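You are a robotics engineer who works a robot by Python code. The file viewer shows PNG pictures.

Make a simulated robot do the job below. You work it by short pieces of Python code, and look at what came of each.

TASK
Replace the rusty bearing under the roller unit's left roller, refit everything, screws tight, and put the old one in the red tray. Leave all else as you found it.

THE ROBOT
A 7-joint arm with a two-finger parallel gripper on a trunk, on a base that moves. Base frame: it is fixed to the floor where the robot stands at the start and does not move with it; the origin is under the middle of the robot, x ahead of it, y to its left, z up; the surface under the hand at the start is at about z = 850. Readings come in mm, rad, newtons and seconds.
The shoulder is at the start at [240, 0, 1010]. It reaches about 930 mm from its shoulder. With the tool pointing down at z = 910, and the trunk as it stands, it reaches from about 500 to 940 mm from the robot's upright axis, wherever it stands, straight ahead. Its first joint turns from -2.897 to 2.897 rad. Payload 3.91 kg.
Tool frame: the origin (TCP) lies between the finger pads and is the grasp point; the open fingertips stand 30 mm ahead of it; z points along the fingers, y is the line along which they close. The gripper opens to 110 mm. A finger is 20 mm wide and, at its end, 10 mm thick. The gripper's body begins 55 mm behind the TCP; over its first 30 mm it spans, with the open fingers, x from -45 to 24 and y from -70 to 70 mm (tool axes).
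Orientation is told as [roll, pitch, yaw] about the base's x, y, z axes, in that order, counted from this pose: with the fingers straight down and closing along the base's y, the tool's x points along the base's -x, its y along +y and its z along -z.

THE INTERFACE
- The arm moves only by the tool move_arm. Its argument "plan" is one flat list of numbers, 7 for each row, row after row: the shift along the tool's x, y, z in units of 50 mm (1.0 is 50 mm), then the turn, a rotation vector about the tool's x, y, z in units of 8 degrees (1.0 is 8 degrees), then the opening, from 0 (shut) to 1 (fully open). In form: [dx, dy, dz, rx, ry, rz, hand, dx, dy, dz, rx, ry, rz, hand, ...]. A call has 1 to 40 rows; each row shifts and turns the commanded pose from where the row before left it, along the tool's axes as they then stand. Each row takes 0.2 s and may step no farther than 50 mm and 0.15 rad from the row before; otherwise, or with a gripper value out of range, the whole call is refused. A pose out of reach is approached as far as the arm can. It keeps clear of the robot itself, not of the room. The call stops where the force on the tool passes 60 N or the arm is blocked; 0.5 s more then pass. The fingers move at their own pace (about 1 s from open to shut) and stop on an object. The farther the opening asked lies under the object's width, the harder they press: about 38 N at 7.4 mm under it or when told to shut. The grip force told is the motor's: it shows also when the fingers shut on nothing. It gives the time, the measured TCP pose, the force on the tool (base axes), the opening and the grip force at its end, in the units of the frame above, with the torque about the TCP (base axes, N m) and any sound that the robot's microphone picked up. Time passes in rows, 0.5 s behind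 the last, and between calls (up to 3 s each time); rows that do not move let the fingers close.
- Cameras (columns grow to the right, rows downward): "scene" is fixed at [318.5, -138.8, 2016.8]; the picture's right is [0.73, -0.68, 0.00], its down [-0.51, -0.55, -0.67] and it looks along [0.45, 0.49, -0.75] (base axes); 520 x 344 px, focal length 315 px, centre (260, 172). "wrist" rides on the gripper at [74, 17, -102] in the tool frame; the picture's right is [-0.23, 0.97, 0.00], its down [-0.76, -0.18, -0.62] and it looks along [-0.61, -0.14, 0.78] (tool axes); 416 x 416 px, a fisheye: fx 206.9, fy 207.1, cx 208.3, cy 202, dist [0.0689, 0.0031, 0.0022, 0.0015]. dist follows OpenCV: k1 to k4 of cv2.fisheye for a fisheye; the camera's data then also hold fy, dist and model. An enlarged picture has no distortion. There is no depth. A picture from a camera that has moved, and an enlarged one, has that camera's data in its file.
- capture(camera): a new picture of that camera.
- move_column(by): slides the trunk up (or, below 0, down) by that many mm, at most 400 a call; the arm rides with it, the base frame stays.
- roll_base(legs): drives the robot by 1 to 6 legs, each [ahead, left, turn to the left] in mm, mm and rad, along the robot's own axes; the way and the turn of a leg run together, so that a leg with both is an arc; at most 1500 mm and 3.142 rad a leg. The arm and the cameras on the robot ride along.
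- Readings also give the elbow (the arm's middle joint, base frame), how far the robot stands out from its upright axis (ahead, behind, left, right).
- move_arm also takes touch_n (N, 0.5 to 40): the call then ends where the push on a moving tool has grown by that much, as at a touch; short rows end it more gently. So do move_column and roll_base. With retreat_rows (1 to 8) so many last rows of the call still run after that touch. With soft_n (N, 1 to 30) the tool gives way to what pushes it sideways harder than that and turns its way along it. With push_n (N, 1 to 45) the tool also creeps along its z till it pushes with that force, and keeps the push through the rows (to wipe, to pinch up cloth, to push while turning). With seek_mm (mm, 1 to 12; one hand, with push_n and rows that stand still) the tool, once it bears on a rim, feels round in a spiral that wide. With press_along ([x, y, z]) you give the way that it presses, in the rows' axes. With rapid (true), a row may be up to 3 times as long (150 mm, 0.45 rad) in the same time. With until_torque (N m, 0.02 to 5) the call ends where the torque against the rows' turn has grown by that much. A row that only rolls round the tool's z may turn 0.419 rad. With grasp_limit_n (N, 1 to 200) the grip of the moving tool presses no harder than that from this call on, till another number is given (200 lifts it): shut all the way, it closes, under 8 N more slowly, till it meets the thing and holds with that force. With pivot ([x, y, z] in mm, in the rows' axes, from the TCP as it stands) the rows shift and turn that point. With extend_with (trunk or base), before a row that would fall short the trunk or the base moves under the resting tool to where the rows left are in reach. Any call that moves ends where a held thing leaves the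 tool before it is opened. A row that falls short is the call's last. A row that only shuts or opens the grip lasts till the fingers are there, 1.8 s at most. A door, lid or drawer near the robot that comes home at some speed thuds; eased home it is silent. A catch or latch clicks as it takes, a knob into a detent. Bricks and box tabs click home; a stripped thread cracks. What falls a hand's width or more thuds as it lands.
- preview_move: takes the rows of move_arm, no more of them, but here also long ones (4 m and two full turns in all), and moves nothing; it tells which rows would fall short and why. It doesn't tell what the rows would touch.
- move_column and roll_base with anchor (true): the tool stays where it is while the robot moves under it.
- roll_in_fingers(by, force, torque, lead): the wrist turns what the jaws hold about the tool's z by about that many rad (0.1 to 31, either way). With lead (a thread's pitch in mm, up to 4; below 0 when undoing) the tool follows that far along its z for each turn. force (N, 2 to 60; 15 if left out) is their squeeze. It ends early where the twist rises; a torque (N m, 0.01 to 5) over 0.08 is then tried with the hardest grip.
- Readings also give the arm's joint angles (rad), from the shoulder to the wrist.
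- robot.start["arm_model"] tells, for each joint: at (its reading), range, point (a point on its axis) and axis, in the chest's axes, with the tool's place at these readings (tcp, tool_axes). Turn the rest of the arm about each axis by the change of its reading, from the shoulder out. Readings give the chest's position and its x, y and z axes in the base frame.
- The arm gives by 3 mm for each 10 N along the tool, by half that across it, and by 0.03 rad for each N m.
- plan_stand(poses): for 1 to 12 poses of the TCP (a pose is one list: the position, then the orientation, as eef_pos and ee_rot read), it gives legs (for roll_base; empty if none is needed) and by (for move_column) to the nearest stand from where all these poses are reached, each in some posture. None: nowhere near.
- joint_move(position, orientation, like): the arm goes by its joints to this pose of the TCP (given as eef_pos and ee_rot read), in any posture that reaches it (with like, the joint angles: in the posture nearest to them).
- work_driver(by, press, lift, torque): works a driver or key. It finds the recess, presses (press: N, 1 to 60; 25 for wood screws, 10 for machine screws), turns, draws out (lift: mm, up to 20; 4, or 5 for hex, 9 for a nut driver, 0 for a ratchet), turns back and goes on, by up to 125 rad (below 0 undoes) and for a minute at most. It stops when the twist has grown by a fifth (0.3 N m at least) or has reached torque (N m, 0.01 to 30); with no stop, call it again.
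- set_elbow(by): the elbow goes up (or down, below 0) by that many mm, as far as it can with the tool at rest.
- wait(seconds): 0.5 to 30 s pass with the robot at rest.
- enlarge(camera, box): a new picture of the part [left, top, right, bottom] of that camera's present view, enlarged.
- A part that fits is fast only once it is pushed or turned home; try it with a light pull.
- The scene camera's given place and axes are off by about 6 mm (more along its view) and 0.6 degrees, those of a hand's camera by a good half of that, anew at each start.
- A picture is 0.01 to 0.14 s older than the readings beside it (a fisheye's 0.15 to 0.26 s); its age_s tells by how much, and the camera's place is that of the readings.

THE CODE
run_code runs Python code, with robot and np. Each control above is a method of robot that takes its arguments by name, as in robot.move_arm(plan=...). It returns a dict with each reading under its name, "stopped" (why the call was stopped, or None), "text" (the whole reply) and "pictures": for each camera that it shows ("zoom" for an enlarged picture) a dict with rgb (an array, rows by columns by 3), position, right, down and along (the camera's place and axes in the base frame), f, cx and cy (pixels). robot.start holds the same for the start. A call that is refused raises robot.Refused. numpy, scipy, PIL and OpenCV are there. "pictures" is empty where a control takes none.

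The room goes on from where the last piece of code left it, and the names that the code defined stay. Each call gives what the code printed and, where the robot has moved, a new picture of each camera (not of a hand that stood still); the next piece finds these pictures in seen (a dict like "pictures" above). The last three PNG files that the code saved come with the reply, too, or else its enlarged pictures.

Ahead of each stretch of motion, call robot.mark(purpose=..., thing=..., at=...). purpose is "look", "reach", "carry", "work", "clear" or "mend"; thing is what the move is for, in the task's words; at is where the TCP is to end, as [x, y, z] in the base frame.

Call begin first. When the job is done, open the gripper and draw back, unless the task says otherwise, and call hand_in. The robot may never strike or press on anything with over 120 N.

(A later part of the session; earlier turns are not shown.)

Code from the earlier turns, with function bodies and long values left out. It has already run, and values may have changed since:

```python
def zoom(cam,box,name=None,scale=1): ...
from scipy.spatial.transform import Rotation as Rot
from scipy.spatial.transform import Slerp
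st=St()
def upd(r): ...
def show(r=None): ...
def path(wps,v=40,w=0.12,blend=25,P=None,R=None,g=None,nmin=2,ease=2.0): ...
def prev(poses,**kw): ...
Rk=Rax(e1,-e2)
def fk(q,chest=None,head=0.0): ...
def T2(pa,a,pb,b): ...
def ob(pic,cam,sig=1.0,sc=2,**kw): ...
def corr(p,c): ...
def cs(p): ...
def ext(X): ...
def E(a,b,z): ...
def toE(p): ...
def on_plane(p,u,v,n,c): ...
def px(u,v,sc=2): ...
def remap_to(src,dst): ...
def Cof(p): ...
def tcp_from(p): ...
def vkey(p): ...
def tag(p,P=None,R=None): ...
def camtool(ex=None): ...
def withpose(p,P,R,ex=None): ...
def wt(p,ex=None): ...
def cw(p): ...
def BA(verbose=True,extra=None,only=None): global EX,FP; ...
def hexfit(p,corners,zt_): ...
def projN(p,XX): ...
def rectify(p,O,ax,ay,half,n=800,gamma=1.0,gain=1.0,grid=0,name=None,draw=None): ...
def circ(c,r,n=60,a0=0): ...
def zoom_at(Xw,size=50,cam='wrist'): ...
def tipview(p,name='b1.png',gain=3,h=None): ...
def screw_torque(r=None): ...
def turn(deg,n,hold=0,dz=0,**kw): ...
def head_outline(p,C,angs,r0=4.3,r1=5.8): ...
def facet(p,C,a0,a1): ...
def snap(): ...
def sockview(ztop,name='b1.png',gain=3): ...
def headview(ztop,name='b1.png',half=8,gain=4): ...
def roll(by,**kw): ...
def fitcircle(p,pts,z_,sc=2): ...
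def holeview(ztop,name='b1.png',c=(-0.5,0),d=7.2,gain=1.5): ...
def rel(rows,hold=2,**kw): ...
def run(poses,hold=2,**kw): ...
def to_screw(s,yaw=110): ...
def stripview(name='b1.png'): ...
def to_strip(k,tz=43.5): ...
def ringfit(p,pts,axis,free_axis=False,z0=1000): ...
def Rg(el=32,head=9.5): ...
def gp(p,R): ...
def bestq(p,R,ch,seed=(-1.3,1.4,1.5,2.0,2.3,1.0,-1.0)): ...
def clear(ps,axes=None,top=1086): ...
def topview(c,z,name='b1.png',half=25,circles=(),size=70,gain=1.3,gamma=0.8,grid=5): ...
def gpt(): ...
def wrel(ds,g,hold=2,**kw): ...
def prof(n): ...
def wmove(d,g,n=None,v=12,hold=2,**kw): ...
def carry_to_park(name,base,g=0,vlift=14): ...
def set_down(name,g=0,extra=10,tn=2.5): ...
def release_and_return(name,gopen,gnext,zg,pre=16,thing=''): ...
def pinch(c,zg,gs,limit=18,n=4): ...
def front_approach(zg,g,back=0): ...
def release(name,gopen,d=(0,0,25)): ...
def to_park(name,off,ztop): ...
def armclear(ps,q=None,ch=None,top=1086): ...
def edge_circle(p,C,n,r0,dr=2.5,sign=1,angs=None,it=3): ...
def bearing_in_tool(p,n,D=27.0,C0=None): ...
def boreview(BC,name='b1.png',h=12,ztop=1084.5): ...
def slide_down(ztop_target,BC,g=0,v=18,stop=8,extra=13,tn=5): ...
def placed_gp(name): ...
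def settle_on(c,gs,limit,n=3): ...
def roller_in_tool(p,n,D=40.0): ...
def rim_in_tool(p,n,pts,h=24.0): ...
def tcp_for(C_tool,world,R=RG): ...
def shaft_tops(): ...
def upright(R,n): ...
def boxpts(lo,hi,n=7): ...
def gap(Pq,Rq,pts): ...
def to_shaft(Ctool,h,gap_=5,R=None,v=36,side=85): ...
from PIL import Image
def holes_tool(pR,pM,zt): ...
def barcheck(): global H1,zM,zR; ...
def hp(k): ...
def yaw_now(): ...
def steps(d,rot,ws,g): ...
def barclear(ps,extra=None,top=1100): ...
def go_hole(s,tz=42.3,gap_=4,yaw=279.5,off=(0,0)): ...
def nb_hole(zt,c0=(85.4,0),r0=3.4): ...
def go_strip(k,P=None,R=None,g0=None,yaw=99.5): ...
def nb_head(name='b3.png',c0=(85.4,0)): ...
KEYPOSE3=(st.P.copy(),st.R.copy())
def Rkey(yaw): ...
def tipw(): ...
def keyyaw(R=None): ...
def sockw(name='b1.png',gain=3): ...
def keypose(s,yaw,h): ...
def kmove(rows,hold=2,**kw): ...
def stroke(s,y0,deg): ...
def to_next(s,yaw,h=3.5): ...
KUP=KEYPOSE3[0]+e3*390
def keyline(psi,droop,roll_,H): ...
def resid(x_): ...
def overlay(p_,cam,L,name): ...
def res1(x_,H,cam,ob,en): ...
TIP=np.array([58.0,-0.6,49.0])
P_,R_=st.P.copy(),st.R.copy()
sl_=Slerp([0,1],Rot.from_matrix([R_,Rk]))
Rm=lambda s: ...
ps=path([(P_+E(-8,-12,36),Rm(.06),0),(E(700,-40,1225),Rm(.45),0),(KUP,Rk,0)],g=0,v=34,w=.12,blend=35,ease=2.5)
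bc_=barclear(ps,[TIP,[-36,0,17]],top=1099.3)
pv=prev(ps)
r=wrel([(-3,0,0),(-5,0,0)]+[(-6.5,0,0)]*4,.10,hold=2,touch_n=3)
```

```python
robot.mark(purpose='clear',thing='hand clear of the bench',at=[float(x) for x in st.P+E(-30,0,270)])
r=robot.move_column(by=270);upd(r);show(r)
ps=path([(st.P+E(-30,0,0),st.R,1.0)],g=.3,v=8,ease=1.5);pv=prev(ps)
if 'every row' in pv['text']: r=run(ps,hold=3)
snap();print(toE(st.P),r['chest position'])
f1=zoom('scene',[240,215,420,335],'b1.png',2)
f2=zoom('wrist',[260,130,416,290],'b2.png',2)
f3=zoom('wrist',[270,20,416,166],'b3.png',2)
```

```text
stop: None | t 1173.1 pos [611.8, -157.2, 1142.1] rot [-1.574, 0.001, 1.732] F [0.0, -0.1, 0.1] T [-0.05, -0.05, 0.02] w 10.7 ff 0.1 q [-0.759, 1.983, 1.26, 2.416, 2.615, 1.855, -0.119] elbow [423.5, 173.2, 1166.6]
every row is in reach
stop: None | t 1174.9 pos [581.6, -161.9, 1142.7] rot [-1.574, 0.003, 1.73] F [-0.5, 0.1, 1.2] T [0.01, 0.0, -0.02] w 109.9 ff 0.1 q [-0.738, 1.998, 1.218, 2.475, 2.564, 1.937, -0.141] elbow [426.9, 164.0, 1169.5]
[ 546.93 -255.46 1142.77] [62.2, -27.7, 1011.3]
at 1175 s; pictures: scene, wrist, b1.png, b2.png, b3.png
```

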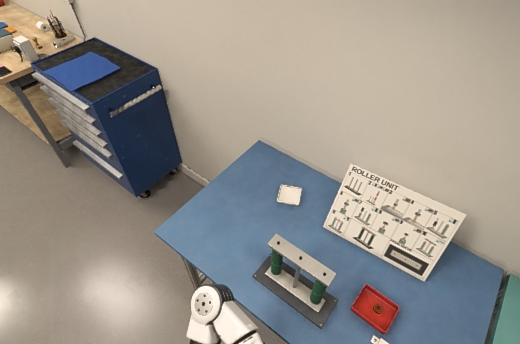

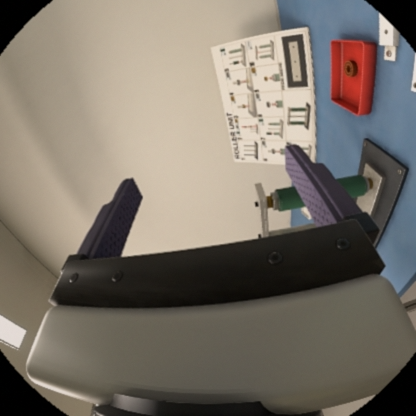

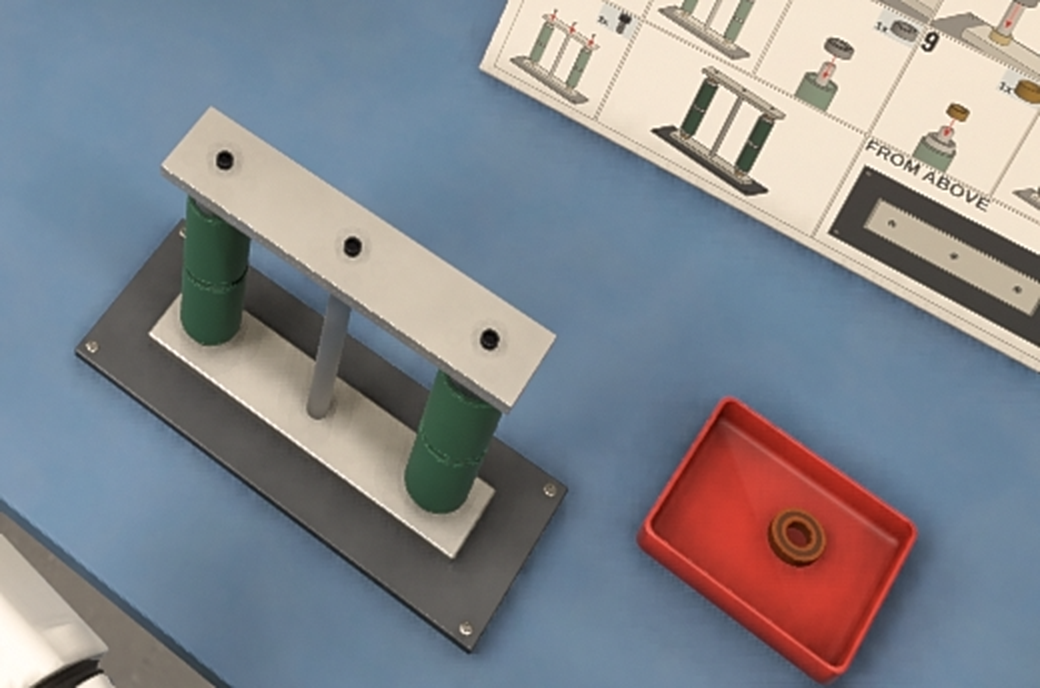

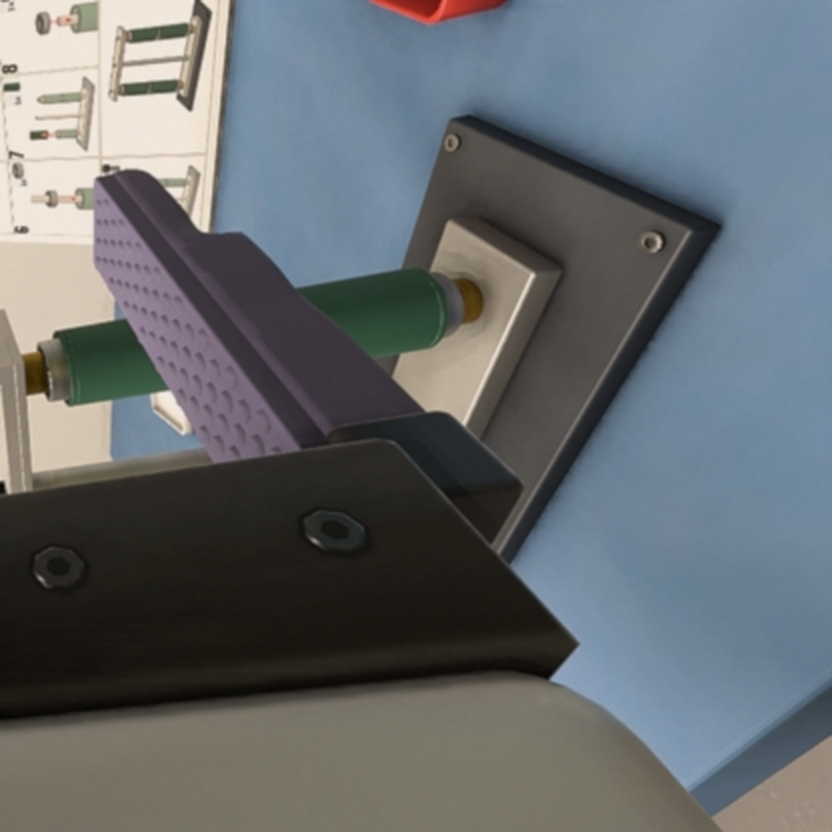

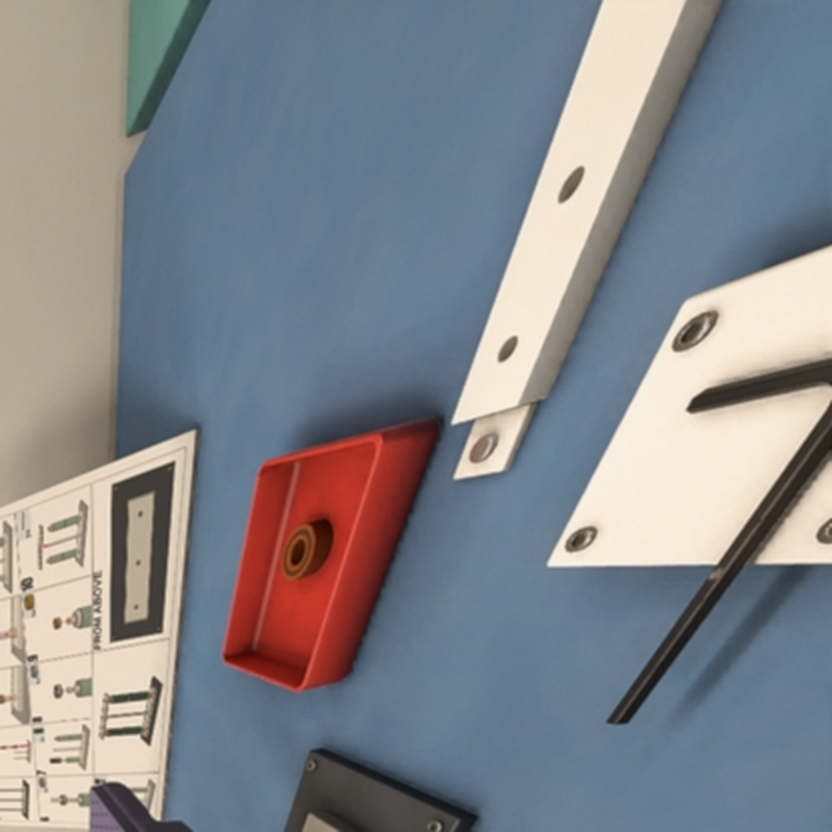

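```python
now=robot.capture(camera='scene')['pictures']['scene']['rgb'];was=robot.start['pictures']['scene']['rgb']
cr=lambda a_:a_[130:344,150:520]
Image.fromarray(np.vstack([cr(was),cr(now)])).resize((370*3,428*3),Image.LANCZOS).save('b1.png')
f4=zoom('wrist',[240,175,300,245],'b2.png',2)
```

```text
at 1175 s; pictures: b1.png, b2.png
```

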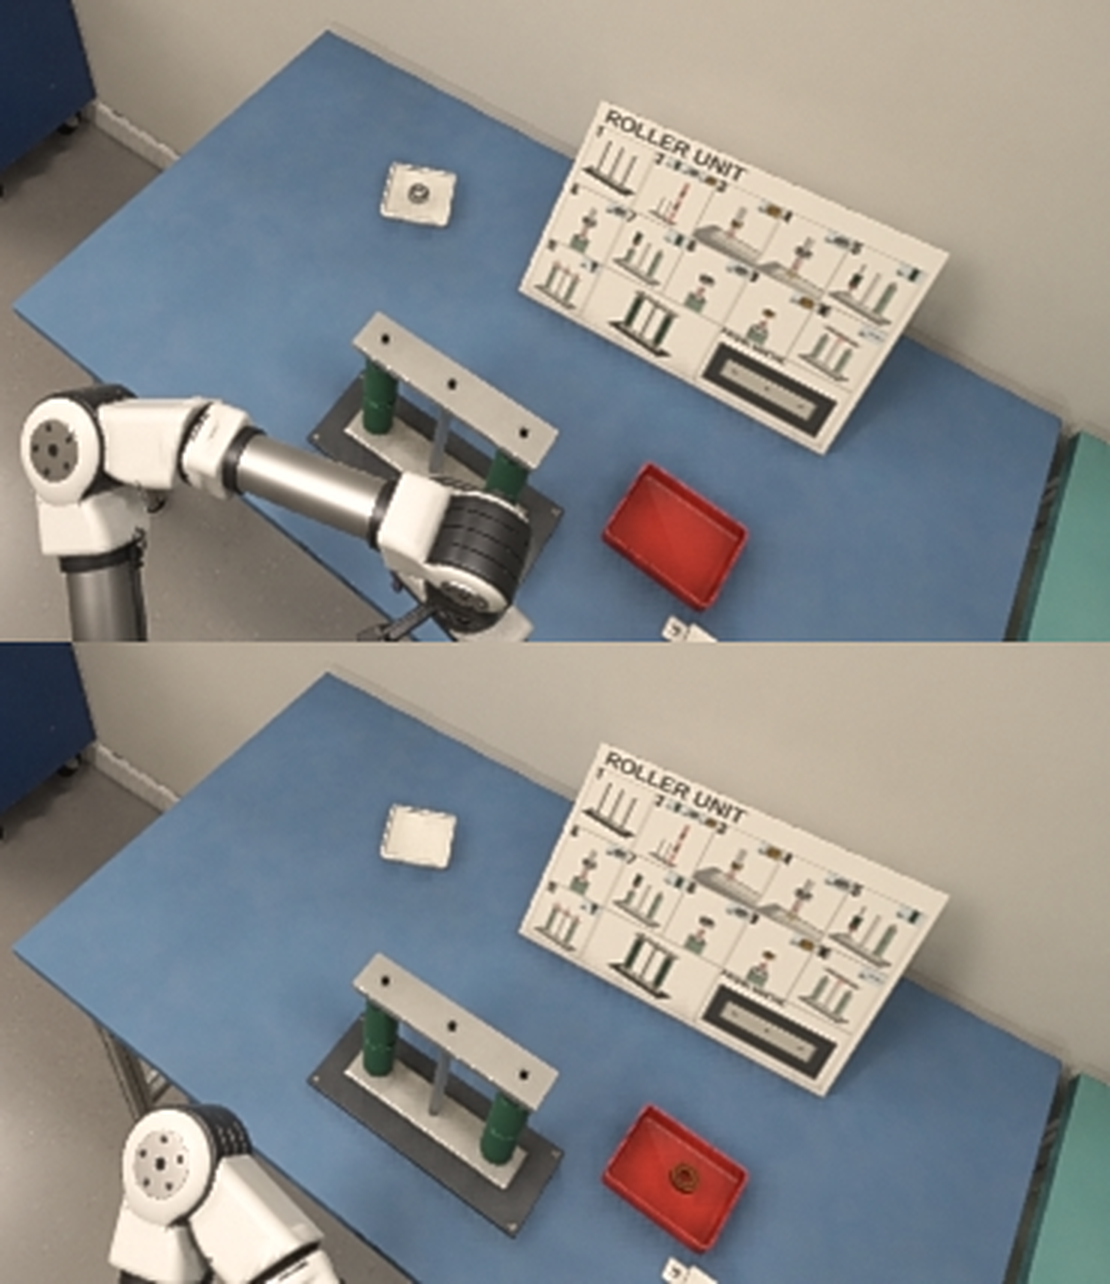

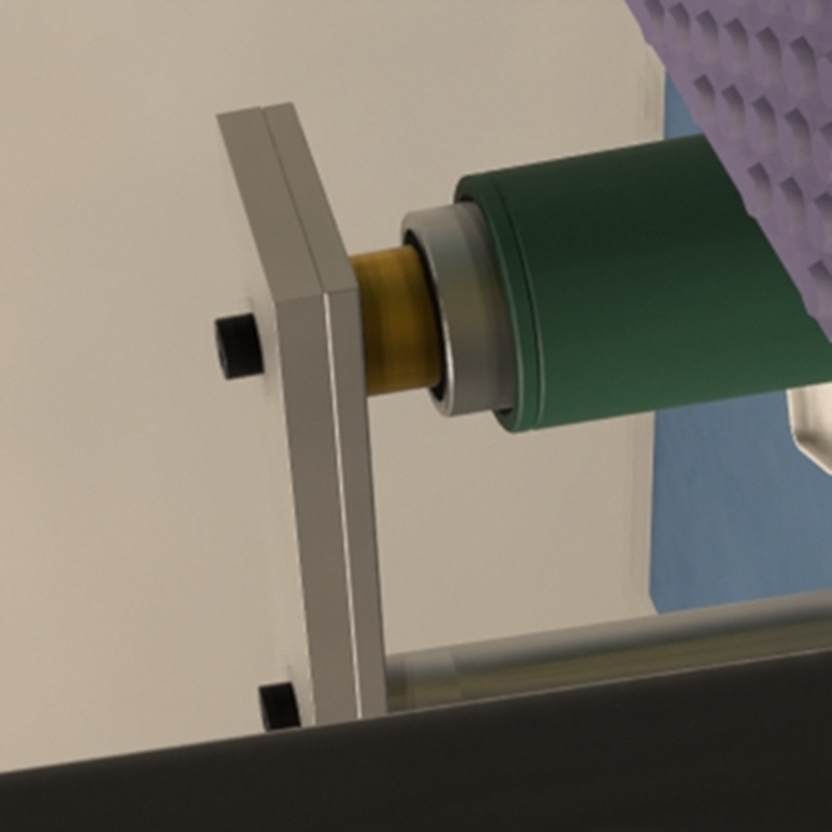

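Request:
hand_in()

```text
Handed in.
```

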